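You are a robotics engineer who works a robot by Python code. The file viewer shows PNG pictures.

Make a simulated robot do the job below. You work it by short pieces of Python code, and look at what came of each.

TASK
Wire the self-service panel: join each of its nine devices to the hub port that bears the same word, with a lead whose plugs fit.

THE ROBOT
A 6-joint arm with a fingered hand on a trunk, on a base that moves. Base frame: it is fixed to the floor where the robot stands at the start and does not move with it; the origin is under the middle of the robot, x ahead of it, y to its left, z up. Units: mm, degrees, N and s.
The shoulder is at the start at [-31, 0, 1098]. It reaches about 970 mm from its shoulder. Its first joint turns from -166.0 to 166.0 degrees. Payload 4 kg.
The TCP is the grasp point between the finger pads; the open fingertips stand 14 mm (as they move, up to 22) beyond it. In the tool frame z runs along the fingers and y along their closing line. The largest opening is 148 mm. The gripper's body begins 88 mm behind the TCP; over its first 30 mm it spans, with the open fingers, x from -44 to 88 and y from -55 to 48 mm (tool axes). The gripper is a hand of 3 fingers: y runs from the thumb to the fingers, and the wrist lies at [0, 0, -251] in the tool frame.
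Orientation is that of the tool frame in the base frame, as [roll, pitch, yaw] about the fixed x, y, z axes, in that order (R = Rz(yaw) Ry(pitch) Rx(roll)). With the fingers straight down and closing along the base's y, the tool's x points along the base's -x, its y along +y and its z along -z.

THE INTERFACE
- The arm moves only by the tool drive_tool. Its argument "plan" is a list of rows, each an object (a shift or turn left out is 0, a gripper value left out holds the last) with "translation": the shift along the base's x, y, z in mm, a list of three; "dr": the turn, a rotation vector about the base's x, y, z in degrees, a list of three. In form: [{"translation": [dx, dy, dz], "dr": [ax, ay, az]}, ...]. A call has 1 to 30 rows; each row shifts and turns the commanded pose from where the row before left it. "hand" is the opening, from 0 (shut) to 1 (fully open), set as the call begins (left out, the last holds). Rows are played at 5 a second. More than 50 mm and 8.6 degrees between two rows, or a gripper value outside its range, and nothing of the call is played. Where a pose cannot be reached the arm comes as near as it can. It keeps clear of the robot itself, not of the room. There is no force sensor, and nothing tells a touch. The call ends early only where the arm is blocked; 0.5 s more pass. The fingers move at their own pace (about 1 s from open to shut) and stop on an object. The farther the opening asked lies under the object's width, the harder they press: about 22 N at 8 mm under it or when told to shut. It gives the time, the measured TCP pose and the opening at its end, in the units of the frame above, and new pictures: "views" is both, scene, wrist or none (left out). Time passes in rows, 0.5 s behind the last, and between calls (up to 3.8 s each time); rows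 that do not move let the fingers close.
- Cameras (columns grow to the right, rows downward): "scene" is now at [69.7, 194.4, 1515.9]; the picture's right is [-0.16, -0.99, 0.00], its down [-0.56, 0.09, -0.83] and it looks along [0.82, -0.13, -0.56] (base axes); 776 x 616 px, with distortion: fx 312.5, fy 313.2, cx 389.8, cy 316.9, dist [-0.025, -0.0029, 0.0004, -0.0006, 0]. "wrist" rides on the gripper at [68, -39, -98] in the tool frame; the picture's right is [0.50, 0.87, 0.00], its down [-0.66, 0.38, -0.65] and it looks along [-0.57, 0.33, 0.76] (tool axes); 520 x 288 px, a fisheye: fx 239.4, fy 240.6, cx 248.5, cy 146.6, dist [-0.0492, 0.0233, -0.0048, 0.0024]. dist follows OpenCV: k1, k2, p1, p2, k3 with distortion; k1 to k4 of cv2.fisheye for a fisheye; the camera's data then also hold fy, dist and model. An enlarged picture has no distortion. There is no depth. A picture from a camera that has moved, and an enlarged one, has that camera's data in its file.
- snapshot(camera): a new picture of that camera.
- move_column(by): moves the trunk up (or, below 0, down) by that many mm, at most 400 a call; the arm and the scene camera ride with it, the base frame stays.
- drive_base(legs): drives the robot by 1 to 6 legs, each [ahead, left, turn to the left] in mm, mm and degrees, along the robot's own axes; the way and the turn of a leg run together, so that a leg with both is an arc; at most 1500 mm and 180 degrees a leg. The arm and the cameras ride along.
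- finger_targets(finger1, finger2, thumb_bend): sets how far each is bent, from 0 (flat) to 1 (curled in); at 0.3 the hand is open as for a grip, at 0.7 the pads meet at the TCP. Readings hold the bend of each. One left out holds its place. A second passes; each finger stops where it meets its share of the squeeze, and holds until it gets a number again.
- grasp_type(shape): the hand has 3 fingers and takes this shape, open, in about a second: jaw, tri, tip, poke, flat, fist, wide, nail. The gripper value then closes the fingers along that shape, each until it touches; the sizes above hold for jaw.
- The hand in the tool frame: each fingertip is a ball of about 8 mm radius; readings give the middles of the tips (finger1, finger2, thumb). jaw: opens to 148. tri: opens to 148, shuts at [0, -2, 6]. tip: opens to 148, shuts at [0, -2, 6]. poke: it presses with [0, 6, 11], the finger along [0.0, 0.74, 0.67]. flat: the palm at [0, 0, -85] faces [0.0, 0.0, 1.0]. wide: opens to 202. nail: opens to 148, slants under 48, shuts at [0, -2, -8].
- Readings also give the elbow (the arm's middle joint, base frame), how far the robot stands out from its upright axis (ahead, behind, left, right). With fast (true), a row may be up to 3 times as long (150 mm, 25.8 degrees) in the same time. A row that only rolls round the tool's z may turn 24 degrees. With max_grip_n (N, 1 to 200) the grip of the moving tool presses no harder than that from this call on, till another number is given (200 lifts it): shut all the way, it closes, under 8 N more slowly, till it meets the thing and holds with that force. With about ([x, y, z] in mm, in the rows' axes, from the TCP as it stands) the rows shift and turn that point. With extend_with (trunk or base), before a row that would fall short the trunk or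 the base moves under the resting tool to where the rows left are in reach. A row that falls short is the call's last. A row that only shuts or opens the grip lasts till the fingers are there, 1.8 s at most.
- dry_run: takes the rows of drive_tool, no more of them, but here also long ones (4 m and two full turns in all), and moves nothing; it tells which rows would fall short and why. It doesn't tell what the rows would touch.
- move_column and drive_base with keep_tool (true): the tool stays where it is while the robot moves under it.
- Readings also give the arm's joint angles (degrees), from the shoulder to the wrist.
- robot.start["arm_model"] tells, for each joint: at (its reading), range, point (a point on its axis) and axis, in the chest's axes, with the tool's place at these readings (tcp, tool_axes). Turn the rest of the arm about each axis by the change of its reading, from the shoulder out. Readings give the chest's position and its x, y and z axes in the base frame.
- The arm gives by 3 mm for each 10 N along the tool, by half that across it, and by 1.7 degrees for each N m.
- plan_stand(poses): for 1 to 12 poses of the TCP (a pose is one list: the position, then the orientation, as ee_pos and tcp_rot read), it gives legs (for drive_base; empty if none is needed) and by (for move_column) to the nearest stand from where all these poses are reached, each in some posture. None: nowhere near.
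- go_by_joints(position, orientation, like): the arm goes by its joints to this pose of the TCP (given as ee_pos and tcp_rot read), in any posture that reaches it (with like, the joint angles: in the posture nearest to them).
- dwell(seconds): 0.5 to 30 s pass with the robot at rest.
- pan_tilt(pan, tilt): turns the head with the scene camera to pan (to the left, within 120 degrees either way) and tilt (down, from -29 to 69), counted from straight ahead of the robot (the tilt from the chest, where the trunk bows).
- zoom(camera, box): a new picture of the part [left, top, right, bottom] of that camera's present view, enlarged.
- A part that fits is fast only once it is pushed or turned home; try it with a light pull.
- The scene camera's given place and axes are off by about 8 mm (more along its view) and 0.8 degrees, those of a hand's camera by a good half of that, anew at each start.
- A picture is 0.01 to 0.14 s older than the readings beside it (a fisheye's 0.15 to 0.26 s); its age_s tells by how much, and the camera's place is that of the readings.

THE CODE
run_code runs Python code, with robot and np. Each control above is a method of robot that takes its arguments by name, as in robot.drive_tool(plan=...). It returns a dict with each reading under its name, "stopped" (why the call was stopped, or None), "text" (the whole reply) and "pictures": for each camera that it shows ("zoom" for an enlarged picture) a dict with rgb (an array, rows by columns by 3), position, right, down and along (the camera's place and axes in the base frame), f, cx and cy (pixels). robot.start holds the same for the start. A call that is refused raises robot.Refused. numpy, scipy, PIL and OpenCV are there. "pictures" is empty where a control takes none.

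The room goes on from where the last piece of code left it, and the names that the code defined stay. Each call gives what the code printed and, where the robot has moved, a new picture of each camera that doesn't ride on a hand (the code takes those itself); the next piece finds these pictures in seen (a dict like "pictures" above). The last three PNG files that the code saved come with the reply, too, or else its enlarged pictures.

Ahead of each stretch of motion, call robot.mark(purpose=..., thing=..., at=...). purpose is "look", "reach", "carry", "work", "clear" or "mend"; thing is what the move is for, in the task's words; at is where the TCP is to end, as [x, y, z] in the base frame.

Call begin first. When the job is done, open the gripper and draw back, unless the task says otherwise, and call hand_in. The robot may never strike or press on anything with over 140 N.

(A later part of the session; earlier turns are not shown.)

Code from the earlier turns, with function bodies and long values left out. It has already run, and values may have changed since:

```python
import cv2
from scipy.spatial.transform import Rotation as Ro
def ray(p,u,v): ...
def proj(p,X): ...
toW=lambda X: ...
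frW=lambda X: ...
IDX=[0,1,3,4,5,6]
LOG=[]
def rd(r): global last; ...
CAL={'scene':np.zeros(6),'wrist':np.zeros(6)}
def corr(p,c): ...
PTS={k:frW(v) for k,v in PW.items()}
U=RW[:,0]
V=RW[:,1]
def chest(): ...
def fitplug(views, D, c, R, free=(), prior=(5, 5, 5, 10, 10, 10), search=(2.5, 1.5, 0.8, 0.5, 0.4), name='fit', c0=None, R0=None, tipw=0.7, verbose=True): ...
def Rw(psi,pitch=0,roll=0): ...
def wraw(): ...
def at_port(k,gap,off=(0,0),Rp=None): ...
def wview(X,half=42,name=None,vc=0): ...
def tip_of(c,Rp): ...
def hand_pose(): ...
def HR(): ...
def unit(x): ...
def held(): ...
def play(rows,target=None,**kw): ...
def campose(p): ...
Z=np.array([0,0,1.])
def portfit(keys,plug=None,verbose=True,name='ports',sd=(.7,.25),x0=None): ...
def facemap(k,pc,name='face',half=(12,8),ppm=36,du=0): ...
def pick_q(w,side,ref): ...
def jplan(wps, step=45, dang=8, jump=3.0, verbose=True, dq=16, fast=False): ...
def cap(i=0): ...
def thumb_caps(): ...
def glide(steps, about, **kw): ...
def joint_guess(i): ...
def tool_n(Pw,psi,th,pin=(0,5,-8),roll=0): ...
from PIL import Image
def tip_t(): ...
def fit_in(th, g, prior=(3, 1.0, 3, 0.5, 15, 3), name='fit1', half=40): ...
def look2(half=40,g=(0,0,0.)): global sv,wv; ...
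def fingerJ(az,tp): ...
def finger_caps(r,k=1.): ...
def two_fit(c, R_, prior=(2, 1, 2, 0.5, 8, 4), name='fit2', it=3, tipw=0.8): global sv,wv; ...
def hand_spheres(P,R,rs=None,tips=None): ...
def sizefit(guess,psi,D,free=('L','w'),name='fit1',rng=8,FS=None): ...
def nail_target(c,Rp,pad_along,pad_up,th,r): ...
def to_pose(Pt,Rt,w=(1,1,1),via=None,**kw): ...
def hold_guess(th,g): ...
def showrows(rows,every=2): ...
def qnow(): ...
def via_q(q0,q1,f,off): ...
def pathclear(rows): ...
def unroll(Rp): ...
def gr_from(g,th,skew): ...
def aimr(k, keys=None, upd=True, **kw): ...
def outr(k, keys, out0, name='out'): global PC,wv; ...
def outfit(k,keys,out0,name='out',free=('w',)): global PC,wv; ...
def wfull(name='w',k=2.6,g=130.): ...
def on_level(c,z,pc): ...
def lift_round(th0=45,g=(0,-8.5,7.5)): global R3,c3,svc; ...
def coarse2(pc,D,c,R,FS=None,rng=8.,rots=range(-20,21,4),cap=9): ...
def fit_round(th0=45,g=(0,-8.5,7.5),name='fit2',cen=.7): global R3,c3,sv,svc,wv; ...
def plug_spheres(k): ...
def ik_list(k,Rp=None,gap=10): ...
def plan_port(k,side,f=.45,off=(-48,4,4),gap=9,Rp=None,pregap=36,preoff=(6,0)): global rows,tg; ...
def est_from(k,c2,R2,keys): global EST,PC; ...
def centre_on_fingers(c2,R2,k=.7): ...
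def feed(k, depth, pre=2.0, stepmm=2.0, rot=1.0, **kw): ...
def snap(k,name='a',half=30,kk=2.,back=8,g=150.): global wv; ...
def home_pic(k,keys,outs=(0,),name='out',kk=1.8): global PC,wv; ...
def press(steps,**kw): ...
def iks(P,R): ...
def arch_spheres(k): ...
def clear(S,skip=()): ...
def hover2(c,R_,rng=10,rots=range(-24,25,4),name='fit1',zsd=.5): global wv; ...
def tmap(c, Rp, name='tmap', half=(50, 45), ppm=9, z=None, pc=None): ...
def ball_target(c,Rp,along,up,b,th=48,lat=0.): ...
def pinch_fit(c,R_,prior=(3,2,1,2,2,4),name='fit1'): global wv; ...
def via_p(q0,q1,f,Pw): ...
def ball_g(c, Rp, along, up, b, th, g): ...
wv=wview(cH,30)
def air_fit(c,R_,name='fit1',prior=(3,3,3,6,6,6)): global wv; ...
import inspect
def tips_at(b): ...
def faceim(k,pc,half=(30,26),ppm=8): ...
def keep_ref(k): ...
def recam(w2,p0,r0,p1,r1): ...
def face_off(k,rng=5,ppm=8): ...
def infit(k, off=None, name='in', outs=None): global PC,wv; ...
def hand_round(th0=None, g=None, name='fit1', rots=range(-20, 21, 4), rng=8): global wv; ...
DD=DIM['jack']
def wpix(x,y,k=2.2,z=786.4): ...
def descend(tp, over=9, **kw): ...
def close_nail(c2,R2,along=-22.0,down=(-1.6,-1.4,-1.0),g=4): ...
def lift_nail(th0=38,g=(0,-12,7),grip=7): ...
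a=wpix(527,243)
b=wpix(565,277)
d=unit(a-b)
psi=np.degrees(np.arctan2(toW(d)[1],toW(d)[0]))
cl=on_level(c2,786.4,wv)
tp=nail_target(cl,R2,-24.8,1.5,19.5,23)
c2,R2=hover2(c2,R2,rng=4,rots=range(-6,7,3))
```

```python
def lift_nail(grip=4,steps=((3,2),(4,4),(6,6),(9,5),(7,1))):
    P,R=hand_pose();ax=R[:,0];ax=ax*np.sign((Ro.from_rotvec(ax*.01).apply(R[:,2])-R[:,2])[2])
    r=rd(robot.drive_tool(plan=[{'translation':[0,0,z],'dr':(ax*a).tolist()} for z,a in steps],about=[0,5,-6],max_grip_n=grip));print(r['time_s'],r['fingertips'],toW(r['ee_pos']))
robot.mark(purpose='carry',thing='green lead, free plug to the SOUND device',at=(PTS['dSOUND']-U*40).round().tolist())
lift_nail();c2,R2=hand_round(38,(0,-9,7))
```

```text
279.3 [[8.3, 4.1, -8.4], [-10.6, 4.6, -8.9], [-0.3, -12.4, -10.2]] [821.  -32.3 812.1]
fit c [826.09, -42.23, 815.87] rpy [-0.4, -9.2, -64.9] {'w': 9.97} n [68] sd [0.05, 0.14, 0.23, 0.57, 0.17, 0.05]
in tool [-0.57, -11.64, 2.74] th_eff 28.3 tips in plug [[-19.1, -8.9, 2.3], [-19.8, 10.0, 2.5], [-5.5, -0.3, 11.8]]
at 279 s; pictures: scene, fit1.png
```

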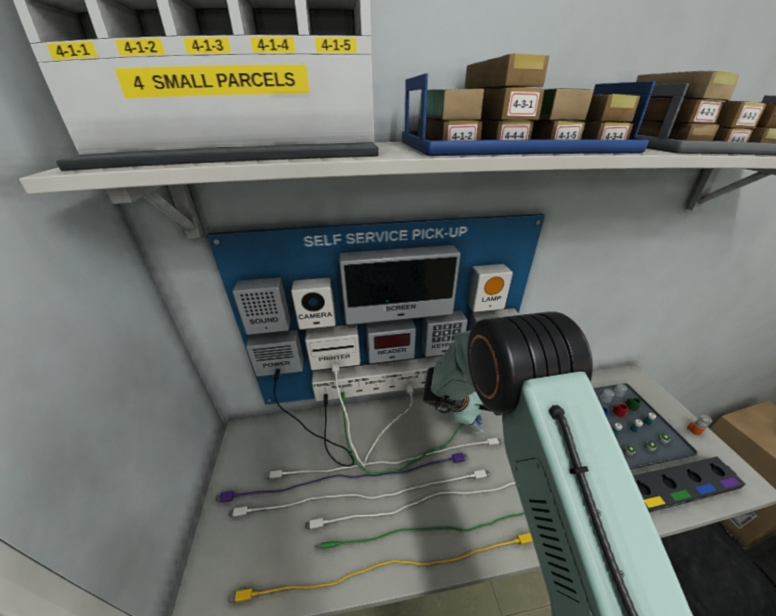

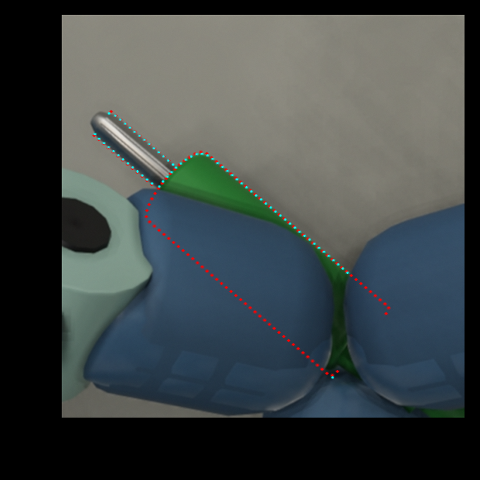

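```python
RS=(9,9,10);GR=gr_from((0,-9.5,7),41,0)
tg=at_port('dSOUND',16);pre=at_port('dSOUND',65,off=(2,-8));q0=qnow();q1=pick_q(pre,-1,q0);print(q0[IDX].round(),q1[IDX].round(),iks(*tg))
rows=jplan([via_p(q0,q1,.17,(745,5,850)),via_p(q0,q1,.45,(660,190,895)),via_p(q0,q1,.72,(665,385,985)),q1,(*tg,-1)]);showrows(rows);print(pathclear(rows))
```

```text
[  0.  46.  93. 111. -37. 125.] [-44.  23.  84. 130. -45.  73.] [[-40, 28, 74, -45, 46, -116], [-40, 28, 74, 135, -46, 64]]
rows 19 max 43 6.5 clear {'up': 31.5, 'table': 26.0} q [[0, 46, 93, 111, -37, 125], [-4, 35, 108, 114, -38, 116], [-27, 23, 121, 120, -40, 102], [-46, 19, 111, 125, -42, 88], [-44, 23, 84, 130, -45, 73], [-40, 28, 74, 135, -46, 64]]
path [[821, -32, 812], [767, -13, 838], [716, 49, 864], [680, 125, 879], [658, 204, 900], [657, 284, 929], [657, 361, 967], [697, 412, 1018], [750, 449, 1074], [812, 471, 1121]]
dry: every row is in reach
[([819, -65, 819], [-2, 4, -64]), ([759, -19, 850], [-10, 7, -57]), ([724, 59, 865], [-14, 11, -46]), ([698, 143, 879], [-16, 13, -34]), ([693, 230, 905], [-15, 14, -22]), ([694, 315, 939], [-12, 13, -12]), ([710, 388, 986], [-8, 10, -4]), ([762, 431, 1043], [-4, 5, -2]), ([816, 465, 1103], [0, 1, 0]), ([872, 467, 1119], [0, 0, 0])]
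{'hub': 49.6, 'low': 70.4, 'up': 31.6, 'wall': 80.1, 'shelf': 96.1, 'table': 28.7, 'lwall': 142.3, 'tray': 155.4, 'plugs': 79.0, 'arch': 57.6}
at 279 s; pictures: scene
```

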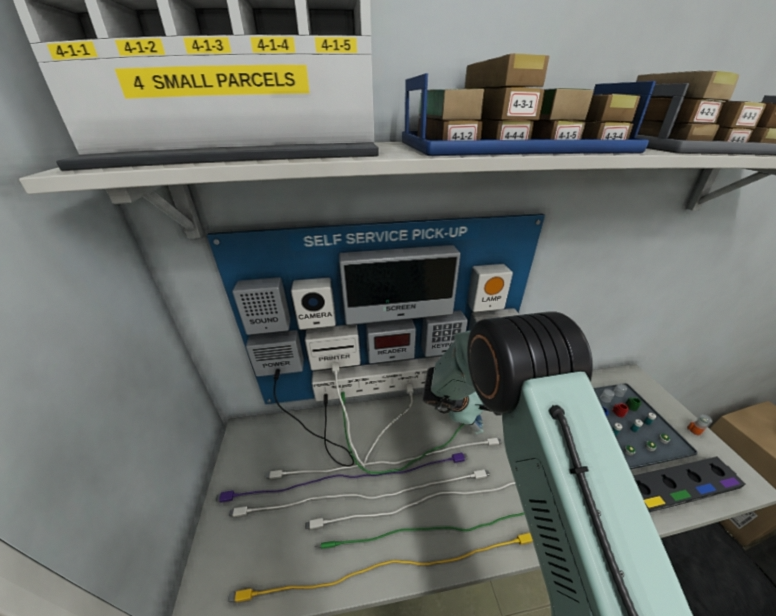

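```python
robot.mark(purpose='carry',thing='green lead, free plug to the SOUND device',at=tg[0].round().tolist())
play(rows[:12],max_grip_n=6.5);print(tip_t().tolist())
c2,R2=hand_round();wfull(k=2.2)
```

```text
t 282.3 at [658.3 362.  964.8] q [-44.  19. 114. 124. -42.  90.] bend [0.74, 0.73, 0.61]
[[7.9, 3.6, -8.3], [-10.0, 4.1, -9.1], [0.2, -10.0, -11.0]]
fit c [670.06, 361.49, 966.25] rpy [-9.9, 3.4, -5.5] {'w': 9.48} n [71] sd [0.12, 0.07, 0.22, 0.16, 0.62, 0.12]
in tool [-0.52, -11.83, 4.59] th_eff 32.5 tips in plug [[-19.9, -8.4, 2.6], [-20.8, 9.5, 3.0], [-9.9, -0.7, 12.2]]
at 282 s; pictures: scene, fit1.png, w.png
```

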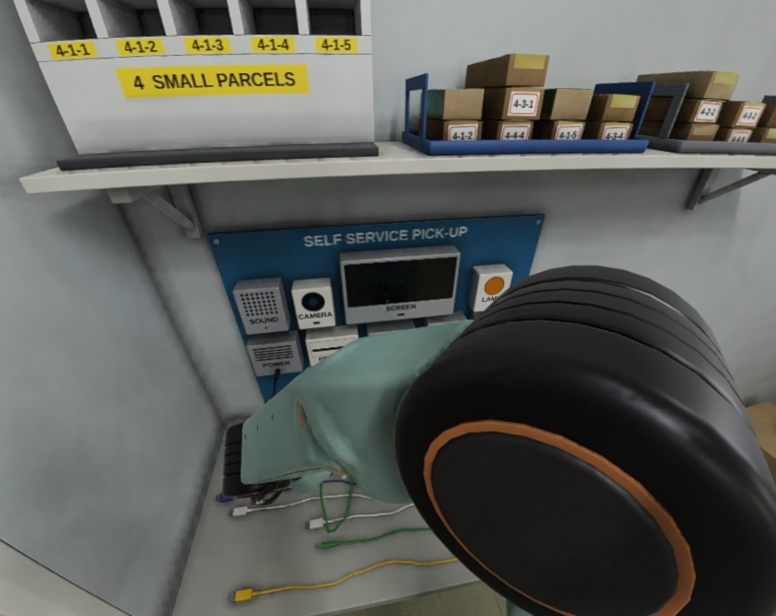

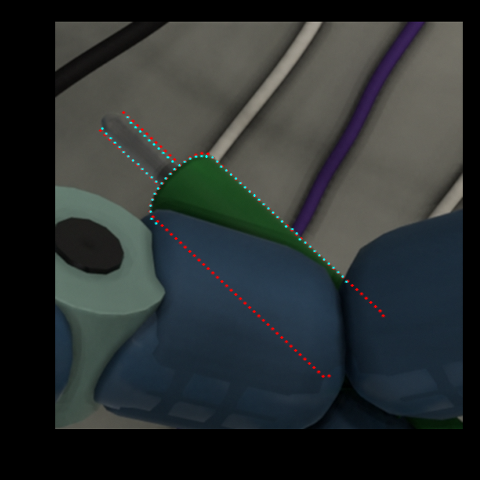

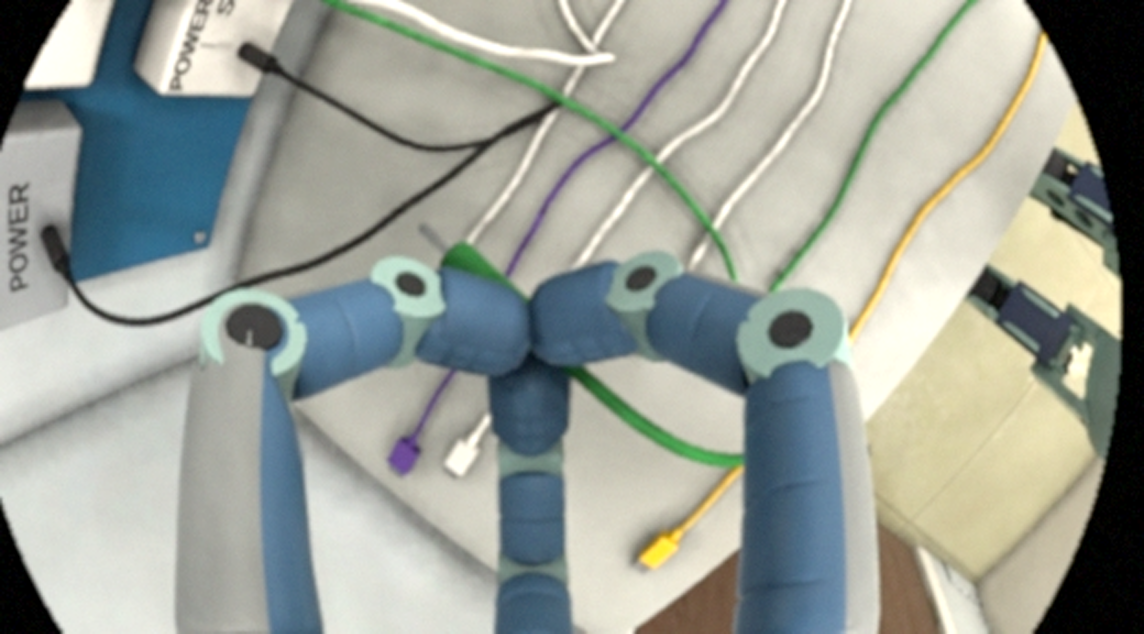

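```python
Rp=Rw(0,-3,0);tg=at_port('dSOUND',9,Rp=Rp);pre=at_port('dSOUND',55,off=(0,-10),Rp=Rp);q0=qnow();q1=pick_q(pre,-1,q0)
rows=jplan([via_p(q0,q1,.45,(700,420,1030)),q1,(*tg,-1)]);showrows(rows);pc_=pathclear(rows);print(pc_)
assert min(pc_.values())>8
play(rows,tg);print(tip_t().tolist())
c2,R2=hand_round();est_from('dSOUND',c2,R2,['dSOUND']);snap('dSOUND',half=34,kk=1.6)
```

```text
rows 8 max 39 2.6 clear {'up': 19.6} q [[-44, 20, 113, 124, -42, 90], [-45, 19, 101, 131, -45, 78], [-42, 26, 78, 140, -48, 63], [-39, 31, 67, 145, -51, 55]]
path [[658, 362, 965], [683, 400, 1003], [723, 439, 1058], [784, 464, 1099], [839, 466, 1114]]
dry: every row is in reach
[([706, 373, 977], [-9, 3, -5]), ([741, 421, 1033], [-6, 1, -1]), ([791, 454, 1084], [-2, -2, 0]), ([860, 469, 1119], [0, -3, 0]), ([879, 467, 1119], [0, -3, 0])]
{'hub': 181.9, 'low': 62.3, 'up': 19.6, 'wall': 68.1, 'shelf': 75.5, 'table': 181.5, 'lwall': 145.1, 'tray': 556.1, 'plugs': 113.4, 'arch': 103.1}
t 284.4 at [ 837.3  466.1 1114.1] err [-2.1  0.  -0.2] [0.3, 0.05, 0.18] q [-39.  31.  68. 145. -50.  55.] bend [0.74, 0.73, 0.61]
[[7.9, 3.6, -8.3], [-10.0, 4.1, -9.1], [0.2, -10.0, -11.0]]
fit c [850.18, 466.11, 1117.74] rpy [0.3, -3.2, 0.1] {'w': 9.63} n [69] sd [0.15, 0.03, 0.24, 0.11, 0.65, 0.05]
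in tool [-0.52, -11.78, 4.44] th_eff 32.4 tips in plug [[-19.8, -8.4, 2.5], [-20.7, 9.5, 2.9], [-9.8, -0.7, 12.1]]
ports [('dSOUND', 30)] corr [0.89, -0.77, -0.18, 0.18, 0.3, 0.18] bias -0.43 rms 0.48
tip - port [-10.57, -1.71, -1.27] rpy [-0.0, -3.0, -0.1]
at 284 s; pictures: scene, fit1.png, a.png
```

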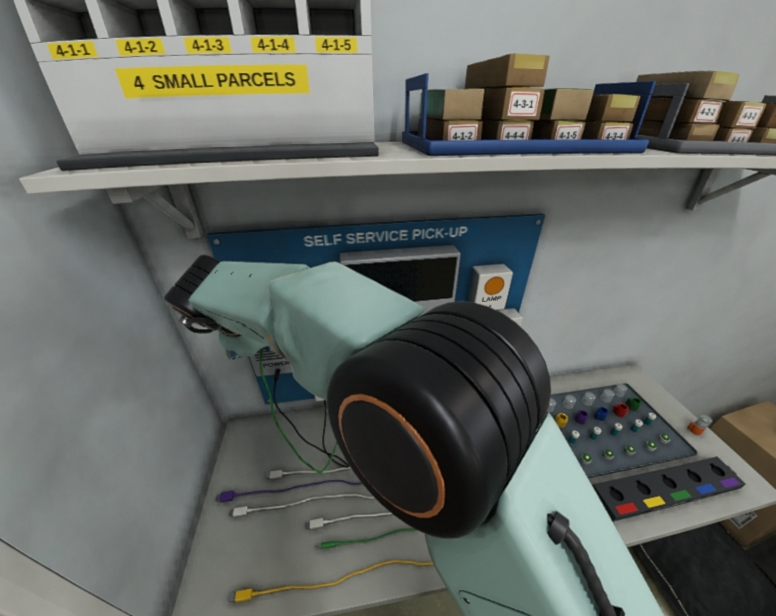

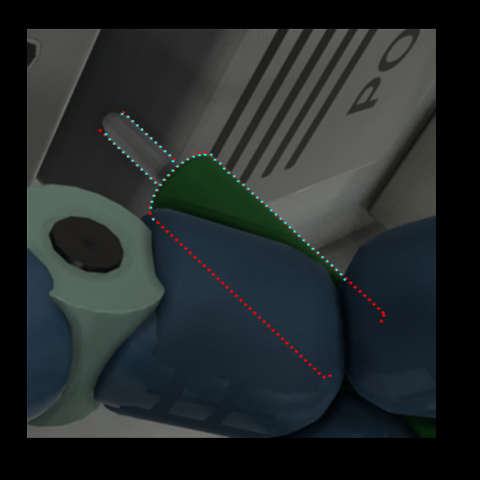

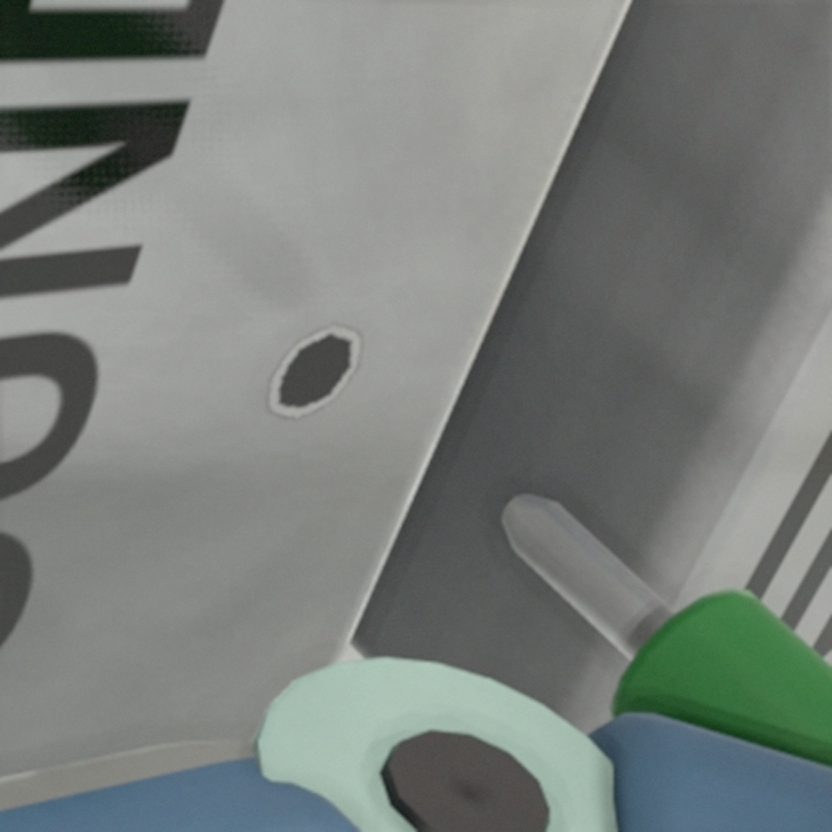

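```python
keep_ref('dSOUND')
robot.mark(purpose='work',thing='green plug into the SOUND device port',at=at_port('dSOUND',-14)[0].round().tolist())
feed('dSOUND',-2,pre=2,rot=0)
c2,R2=hand_round(rng=3,rots=range(-6,7,3));est_from('dSOUND',c2,R2,['dSOUND']);snap('dSOUND',half=20,kk=1.6,back=5)
P,R=hand_pose();print(clear(hand_spheres(P,R,tips=tip_t()))['up'])
```

```text
t 285.2 asked [8.6, 1.7, 1.3] [0.0, 0.0, 0.0] got [8.6, 0.7, 1.3] None [[7.9, 3.6, -8.3], [-10.0, 4.1, -9.1], [0.2, -10.0, -11.0]]
fit c [858.54, 466.83, 1118.71] rpy [0.4, -2.4, 0.0] {'w': 9.65} n [68] sd [0.16, 0.03, 0.25, 0.11, 0.66, 0.05]
in tool [-0.52, -11.42, 4.6] th_eff 33.3 tips in plug [[-19.6, -8.4, 2.5], [-20.5, 9.5, 2.9], [-9.7, -0.7, 12.3]]
ports [('dSOUND', 23)] corr [0.11, -0.42, -0.31, 0.09, 0.07, 0.08] bias -0.41 rms 0.59
tip - port [-1.7, -0.08, 0.36] rpy [0.3, -2.3, -0.1]
12.6
at 285 s; pictures: scene, fit1.png, a.png
```

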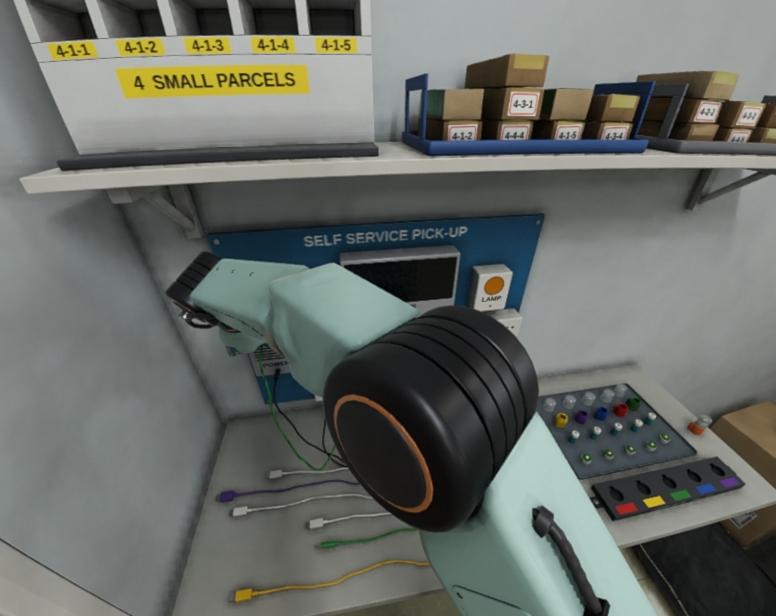

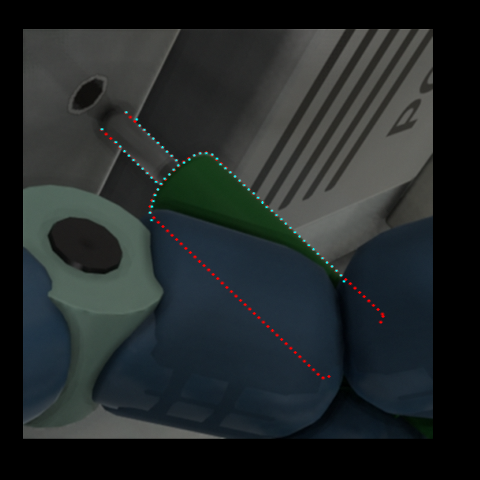

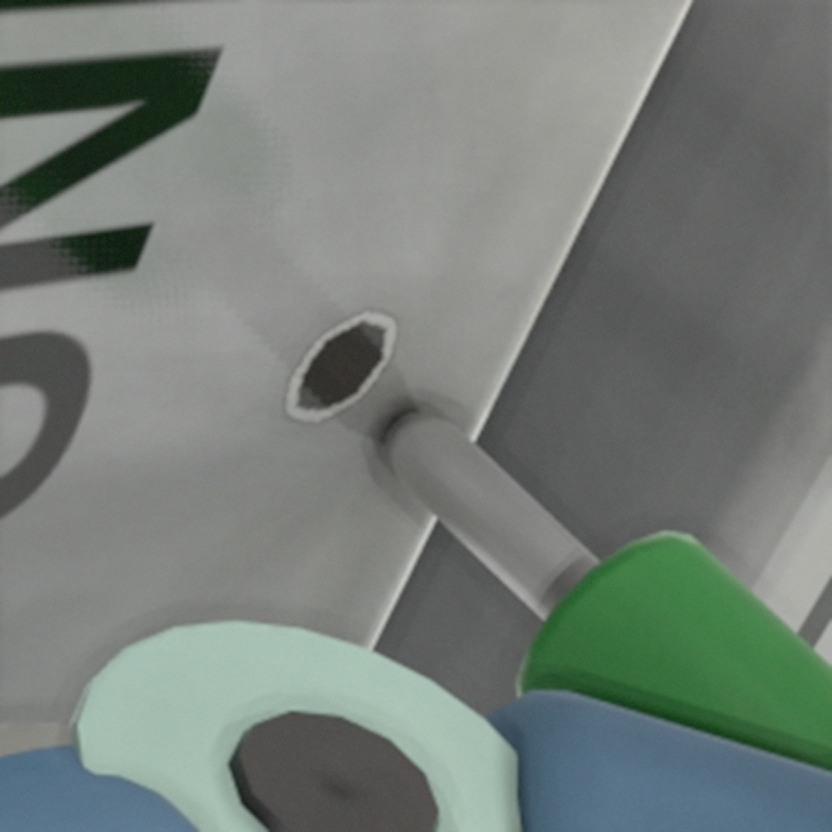

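```python
cw,Rw_,_,_=EST
w2=wview(PTS['dSOUND']-U*5,14);p0,r0=campose(corr(wraw(),CAL['wrist']));
vc=portfit(['dSOUND'],(c2,R2),name='pf');P2=corr(w2,vc);kk=1.8
im=np.ascontiguousarray(cv2.resize(np.clip(255*(w2['rgb']/130.)**.8,0,255).astype(np.uint8),None,fx=kk,fy=kk,interpolation=cv2.INTER_CUBIC))
for s in range(0,15,1):
    q=(proj(w2,c2+R2[:,0]*(DD['L']/2+s))[0]+.5)*kk;cv2.circle(im,(int(q[0]),int(q[1])),3,(255,0,0),-1)
for s in range(0,6):
    q=(proj(P2,PTS['dSOUND']-U*s)[0]+.5)*kk;cv2.circle(im,(int(q[0]),int(q[1])),3,(0,255,255),-1)
Image.fromarray(im).save('a.png');print(toW(unit(PTS['dSOUND']-P2['position'])).round(2).tolist(),np.linalg.norm(PTS['dSOUND']-P2['position']))
facemap('dSOUND',P2,half=(10,9))
```

```text
ports [('dSOUND', 23)] corr [0.12, -0.42, -0.33, 0.09, 0.07, 0.08] bias -0.42 rms 0.51
[0.48, 0.53, -0.7] 134.78292427070832
at 285 s; pictures: pf.png, a.png, face.png
```

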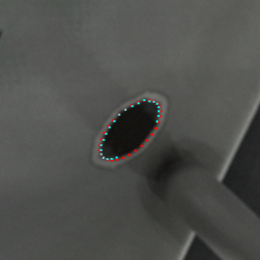

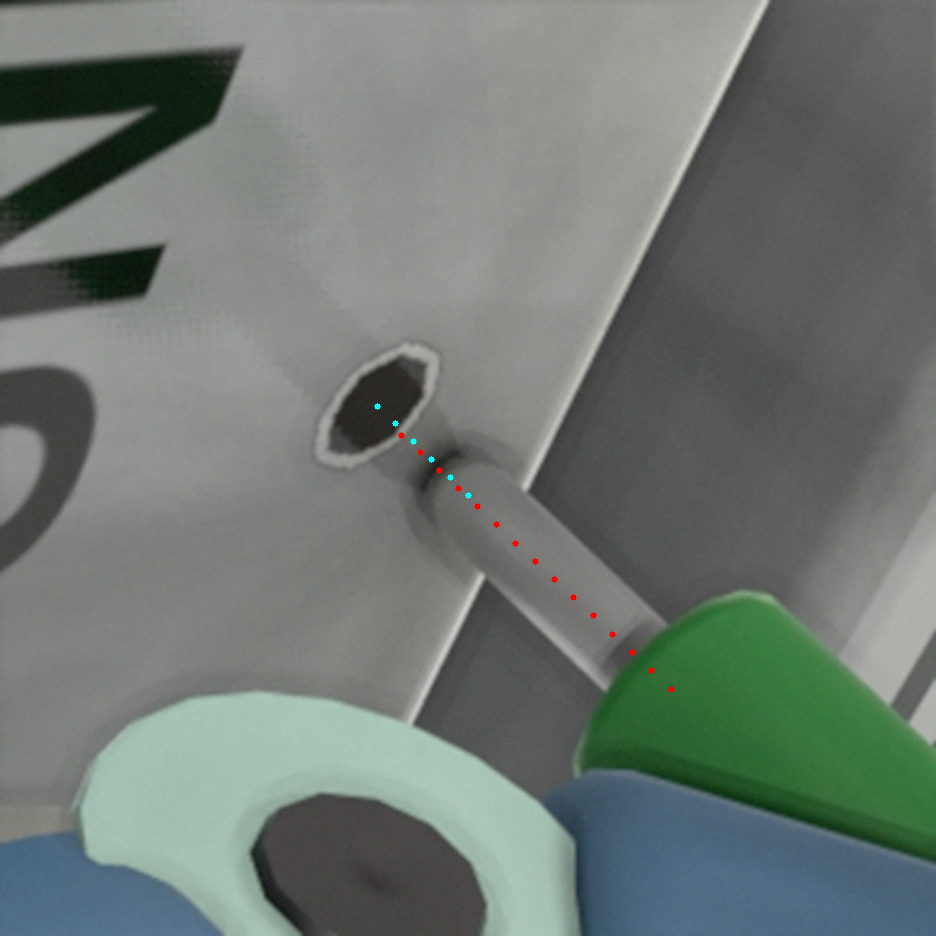

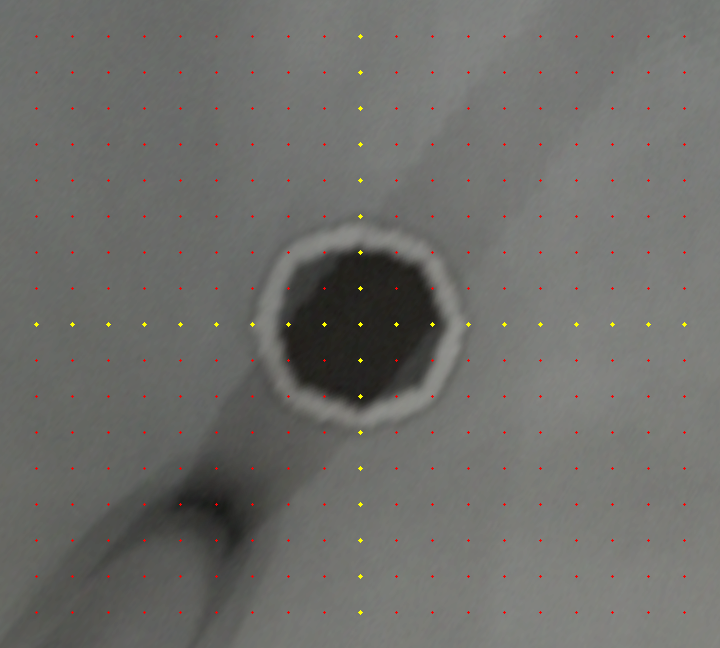

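```python
def skew_fit(c2,R2,pcE,E,Lvis=14.2,skews=range(-4,13,2)):
    # refit a round plug for several skews about the pinch; the right one puts the model's end on the seen end E
    P,R=hand_pose();w1=wview(c2+R2[:,0]*4,42);FS=finger_caps(HR(),.9);o,dE=ray(pcE,*E);dE=unit(dE);Q=c2-R2[:,0]*20;out=[]
    for s in skews:
        n=unit(np.cross(unit(c2-o),R2[:,0]));n*=np.sign(np.cross(n,R2[:,0])@unit(c2-o));dR=Ro.from_rotvec(n*np.radians(s)).as_matrix();R1=dR@R2;f=c2+R2[:,0]*DD['L']/2;da=unit(f-o)
        t=np.linalg.lstsq(np.c_[da,-R1[:,0]],Q-o,rcond=None)[0];c1=Q+R1[:,0]*(t[1]-DD['L']/2)
        c3,R3,_=fitplug([(w1,FS)],DD,c1,R1,prior=(3,.3,.3,.05,.3,.3),search=(.8,.5,.4),name=None,tipw=.5,verbose=False)
        t=np.linalg.lstsq(np.c_[dE,-R3[:,0]],c3-o,rcond=None)[0];out.append((s,t[1]-DD['L']/2,c3,R3));print(s,round(out[-1][1],2),end='; ')
    L=[x[1] for x in out];a=float(np.interp(Lvis,L,np.arange(len(L))));i=min(int(a),len(L)-2);a-=i
    c=out[i][2]*(1-a)+out[i+1][2]*a;R_=Ro.from_rotvec(Ro.from_matrix(out[i+1][3]@out[i][3].T).as_rotvec()*a).as_matrix()@out[i][3];d=R.T@R_[:,0]
    print('\nth_eff',round(float(np.degrees(np.arctan2(d[2],-d[1]))),1),'skew',round(float(np.degrees(np.arcsin(d[0]))),1));return c,R_
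c4,R4=skew_fit(c2,R2,w2,np.array([433,467])/1.8-.5)
est_from('dSOUND',c4,R4,['dSOUND'])
```

```text
-4 11.51; -2 11.93; 0 12.39; 2 12.85; 4 13.37; 6 13.95; 8 14.56; 10 15.16; 12 15.88; 
th_eff 38.9 skew -3.9
ports [('dSOUND', 30)] corr [0.09, -0.45, -0.35, 0.07, 0.09, 0.08] bias -0.51 rms 0.51
tip - port [-0.71, 3.41, -4.25] rpy [0.3, 3.3, 3.9]
at 285 s; pictures: 2540_zoom.png, 2544_zoom.png
```

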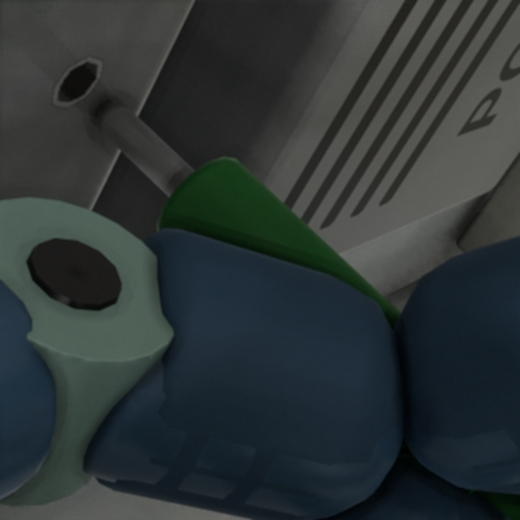

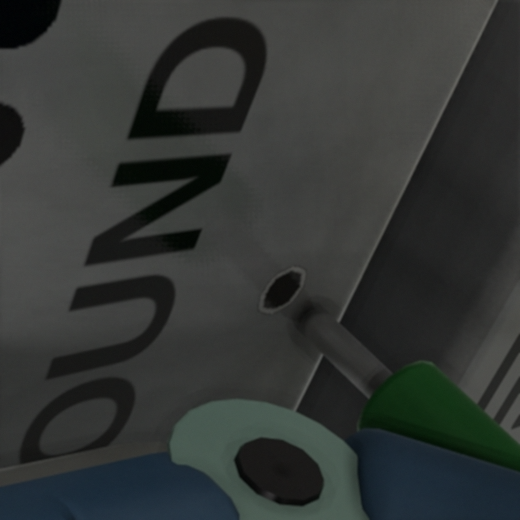

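```python
P,R=hand_pose();tipT=R.T@(tip_of(c4,R4)-P)
glide([((-1.5,-1.2,1.5),(0,-1.6,-1.3),1),((0,-2.4,3.0),(0,-3.2,-2.6),2)],tipT)
def tip_pic(k,half=14,kk=1.8):
    global w2,P2
    w2=wview(PTS[k]-U*5,half);off=face_off(k);e=V*off[0]+Z*off[1];a=unit(PTS[k]-w2['position']);P2=dict(w2,position=w2['position']-(e-a*(e@a)))
    im=np.ascontiguousarray(cv2.resize(np.clip(255*(w2['rgb']/130.)**.8,0,255).astype(np.uint8),None,fx=kk,fy=kk,interpolation=cv2.INTER_CUBIC))
    for s in range(0,6):
        q=(proj(P2,PTS[k]-U*s)[0]+.5)*kk;cv2.circle(im,(int(q[0]),int(q[1])),2,(0,255,255),-1)
    Image.fromarray(im).save('a.png');facemap(k,P2,half=(10,9));print('face off',np.round(off,2).tolist(),'ray',toW(a).round(2).tolist())
tip_pic('dSOUND')
```

```text
t 286.8 got [-1.0, -1.1, 0.3] asked [-1.6, -0.8, 1.1] None [0.74, 0.73, 0.62]
face off [0.5, -0.25, 0.97] ray [0.56, 0.5, -0.66]
at 287 s; pictures: scene, a.png, face.png
```

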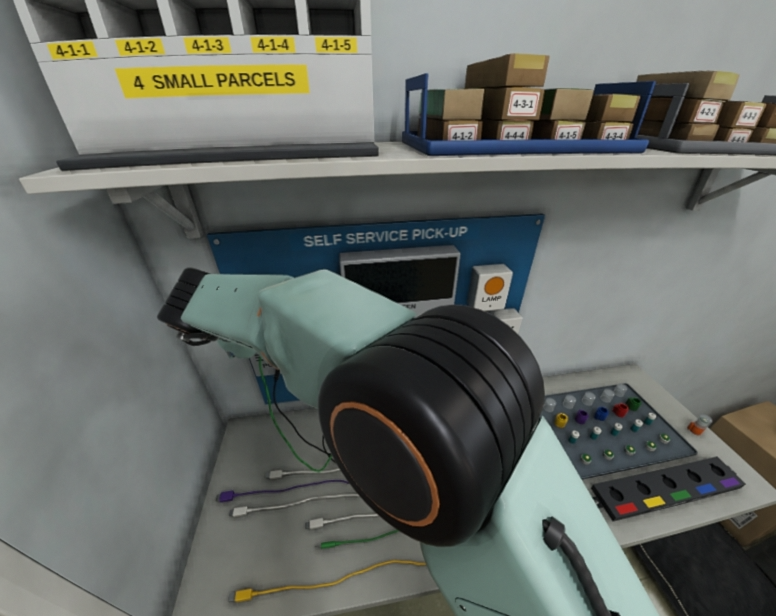

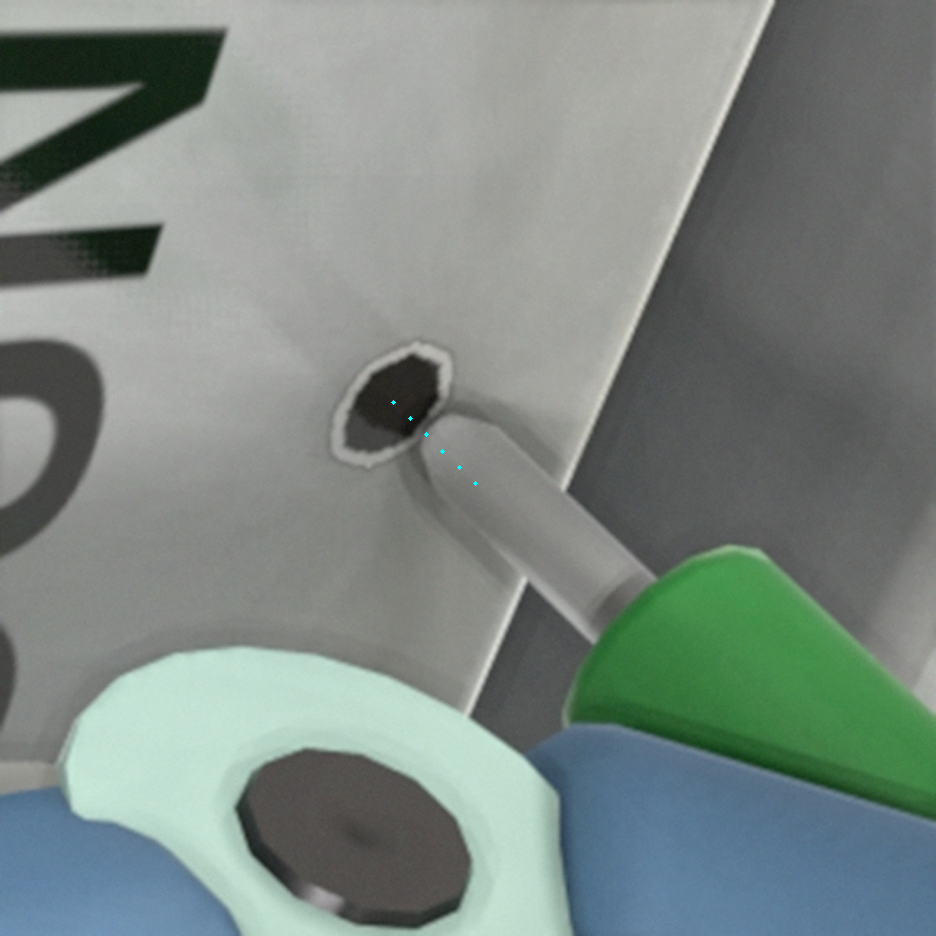

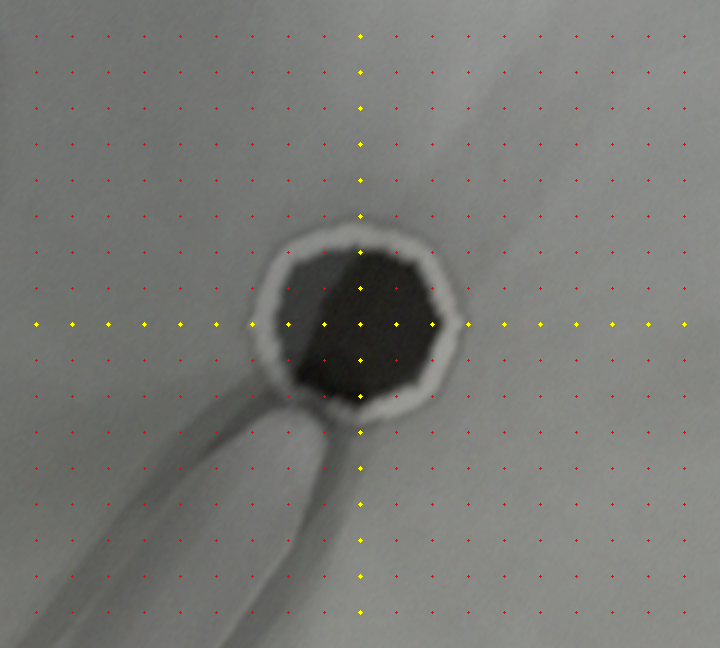

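```python
press([(1.2,0.2,0.1),(1.6,0,0),(1.8,0,0),(1.6,0,0)]);tip_pic('dSOUND',half=18)
```

```text
t 287.9 asked [6.2, 0.2, 0.1] got [4.8, -1.0, 1.2] None [[7.9, 3.6, -8.3], [-10.9, 5.1, -8.2], [0.2, -10.0, -11.0]]
face off [-0.12, 1.75, 0.95] ray [0.53, 0.51, -0.68]
at 288 s; pictures: scene, a.png, face.png
```

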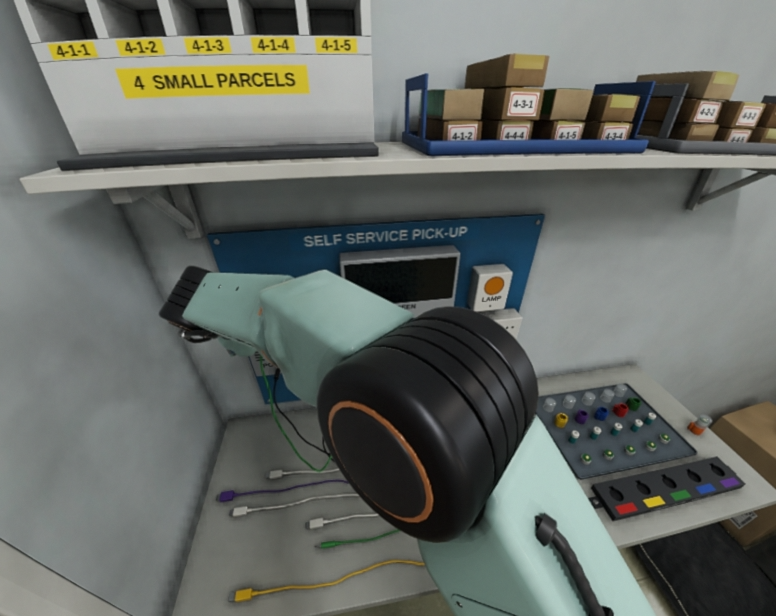

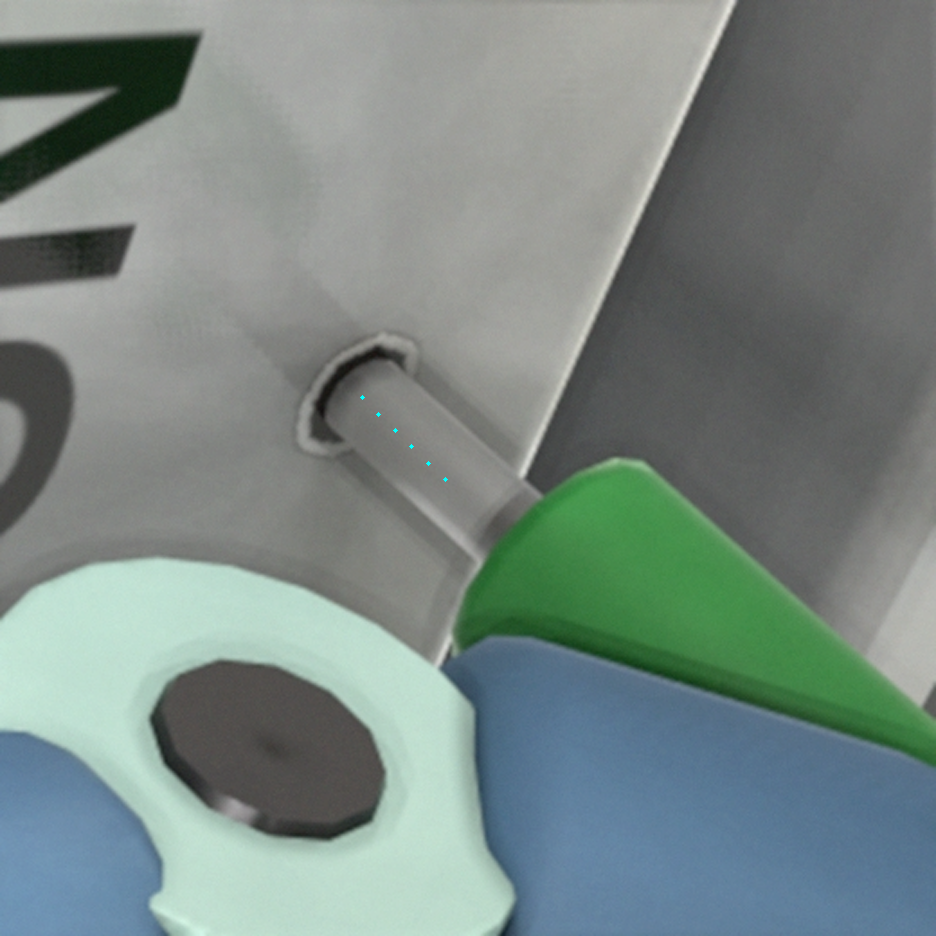

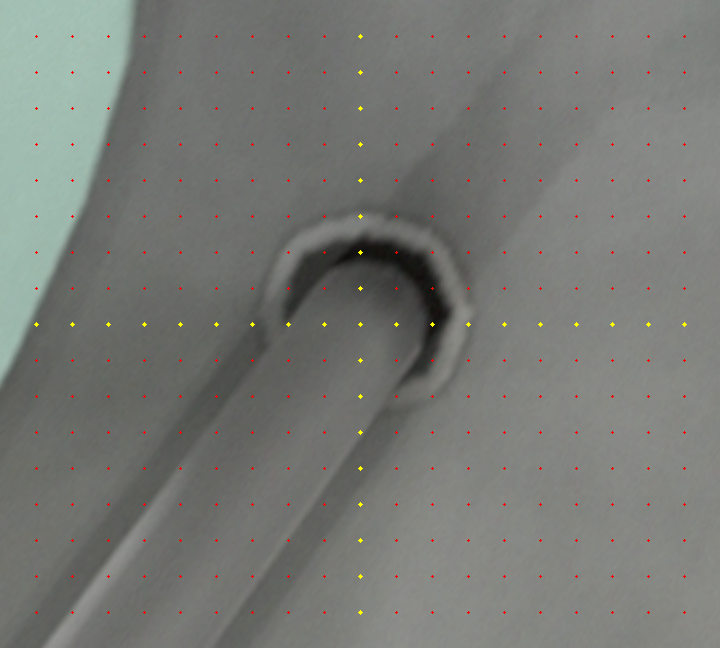

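```python
ci,Ri=infit('dSOUND')
P,R=hand_pose();ab=R.T@(held()[0]-held()[1][:,0]*20-P);print(ab)
for a in (0,-4,-8):
    dR=Ro.from_rotvec(np.radians(frW([0,a,0]))).as_matrix();R_n=dR@R;P_n=P+R@ab+frW([12,0,0])-R_n@ab;print(a,clear(hand_spheres(P_n,R_n,tips=tip_t()))['up'])
```

```text
face off [-0.12, 1.75, 0.95]
coarse [3.0, 10.75, 1.0, -2.0]
body front [-10.85, -0.53, -0.48] rpy [-0.0, -2.4, 0.6] TCP [-38.5, -2.8, -2.5] tips [[-47.1, -10.1, 1.4], [-46.9, 8.7, 0.4], [-38.1, -3.1, 12.3]]
[-0.8  4.3 -5.7]
0 2.0
-4 4.1
-8 6.3
at 288 s; pictures: in.png
```

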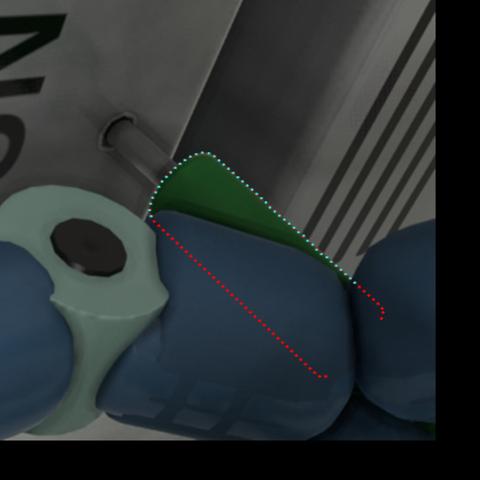

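```python
glide([((3.5,0.2,1.5),(0,-5,0),3),((4,0,.2),(0,-1,0),2)],ab,max_grip_n=14);print(tip_t().tolist())
ci,Ri=infit('dSOUND')
```

```text
t 289.1 got [5.7, 1.4, 0.7] asked [7.6, 0.2, 2.4] None [0.74, 0.74, 0.89]
[[7.9, 3.6, -8.3], [-9.9, 3.8, -8.1], [0.2, -7.4, -11.5]]
face off [0.25, 0.5, 0.91]
coarse [3.36, 2.5, 0.0, 1.0]
body front [-1.75, -0.15, -0.1] rpy [0.0, 1.0, 0.3] TCP [-32.2, -1.2, -1.3] tips [[-41.2, -8.6, 1.8], [-40.0, 9.2, 1.6], [-35.4, -1.3, 12.0]]
at 289 s; pictures: scene, in.png
```

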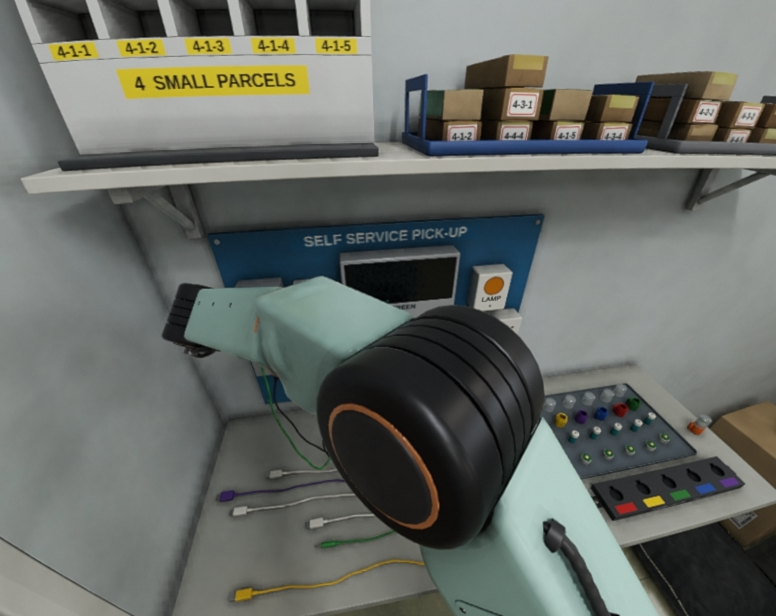

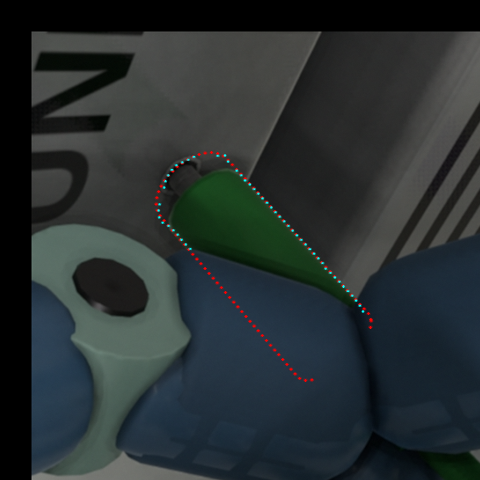

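```python
press([(2,-.2,-.2),(2,-.2,-.2),(2,-.2,-.2),(1.5,0,0)],max_grip_n=20)
ci,Ri=infit('dSOUND');snap('dSOUND',half=26,kk=1.6,back=10)
```

```text
t 290.0 asked [7.5, -0.6, -0.6] got [4.0, -0.3, 1.8] None [[7.1, 4.1, -8.1], [-9.8, 5.1, -7.9], [0.0, -5.9, -11.2]]
face off [1.12, 0.5, 0.95]
coarse [3.67, -0.25, 0.0, -1.0]
body front [0.44, -0.1, -0.05] rpy [0.1, -0.8, -0.3] TCP [-27.9, -2.2, 0.2] tips [[-37.0, -8.7, 2.8], [-36.5, 8.2, 2.1], [-31.9, -2.0, 12.2]]
at 290 s; pictures: scene, in.png, a.png
```

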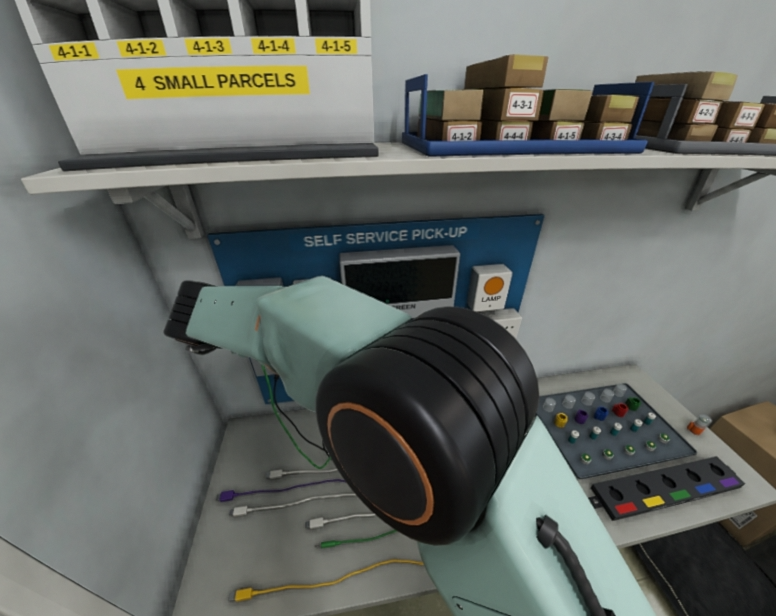

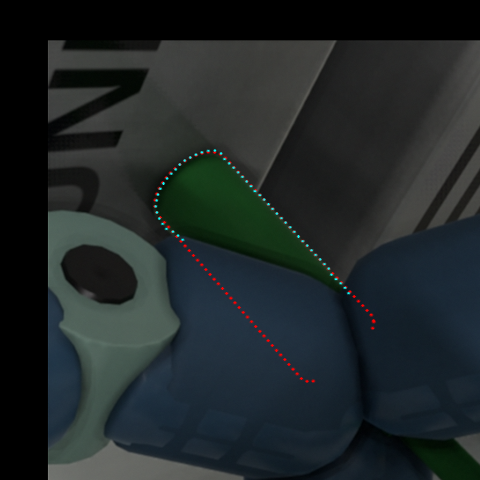

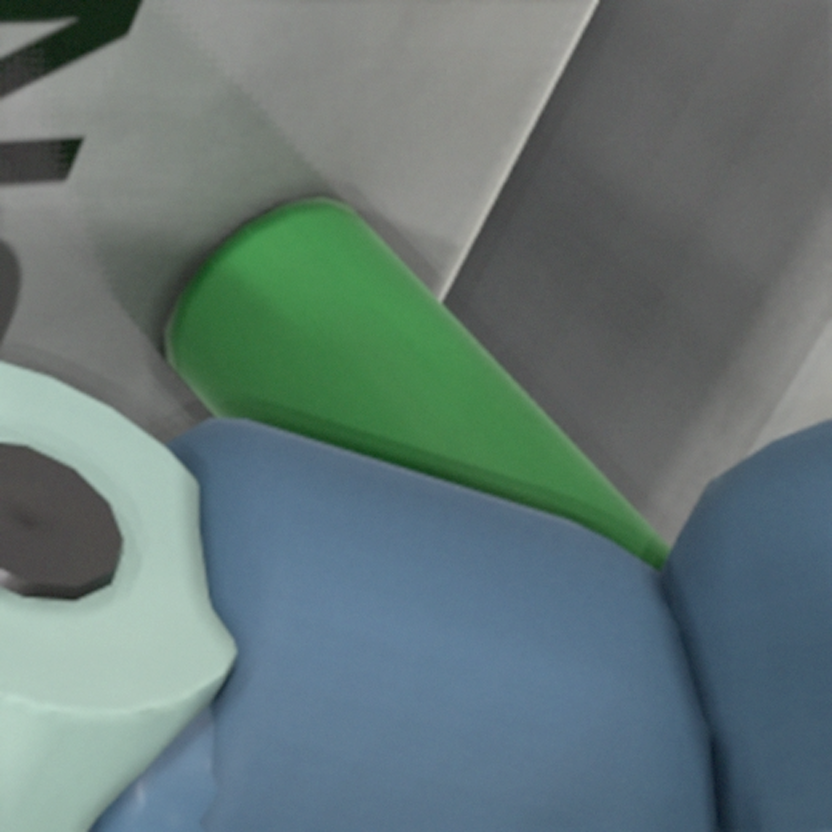

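```python
press([(-3,.2,0),(-4,.3,0),(-3,0,0),(-2,0,0)],max_grip_n=10)
ci,Ri=infit('dSOUND',outs=np.arange(-1,5,.25));snap('dSOUND',half=26,kk=1.3,back=10)
cp,cR=chest();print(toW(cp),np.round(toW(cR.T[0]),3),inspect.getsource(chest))
print([ (j['range']) for j in robot.start['arm_model']['joints']] if 'joints' in robot.start['arm_model'] else robot.start['arm_model'])
```

```text
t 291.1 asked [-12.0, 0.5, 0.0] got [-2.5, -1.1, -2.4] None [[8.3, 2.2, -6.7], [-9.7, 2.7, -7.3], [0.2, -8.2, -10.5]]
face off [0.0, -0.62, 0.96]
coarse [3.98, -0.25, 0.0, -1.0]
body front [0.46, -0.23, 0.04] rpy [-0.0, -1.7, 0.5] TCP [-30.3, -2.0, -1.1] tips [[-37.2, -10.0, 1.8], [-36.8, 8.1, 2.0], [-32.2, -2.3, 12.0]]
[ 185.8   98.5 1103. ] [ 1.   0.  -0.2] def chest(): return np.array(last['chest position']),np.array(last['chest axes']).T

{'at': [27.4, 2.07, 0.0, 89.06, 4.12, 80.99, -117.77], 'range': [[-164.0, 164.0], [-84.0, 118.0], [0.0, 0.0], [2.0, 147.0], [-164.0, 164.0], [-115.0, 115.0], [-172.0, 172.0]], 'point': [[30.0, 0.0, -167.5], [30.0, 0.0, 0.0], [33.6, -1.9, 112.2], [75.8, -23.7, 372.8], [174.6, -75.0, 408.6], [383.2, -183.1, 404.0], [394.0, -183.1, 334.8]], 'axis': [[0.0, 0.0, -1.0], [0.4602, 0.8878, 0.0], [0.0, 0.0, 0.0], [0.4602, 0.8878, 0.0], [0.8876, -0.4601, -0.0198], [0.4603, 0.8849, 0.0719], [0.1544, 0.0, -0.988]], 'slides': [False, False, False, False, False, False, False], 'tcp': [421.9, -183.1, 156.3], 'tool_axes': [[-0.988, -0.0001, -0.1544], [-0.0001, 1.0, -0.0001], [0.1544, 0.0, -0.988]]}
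at 291 s; pictures: scene, in.png, a.png
```

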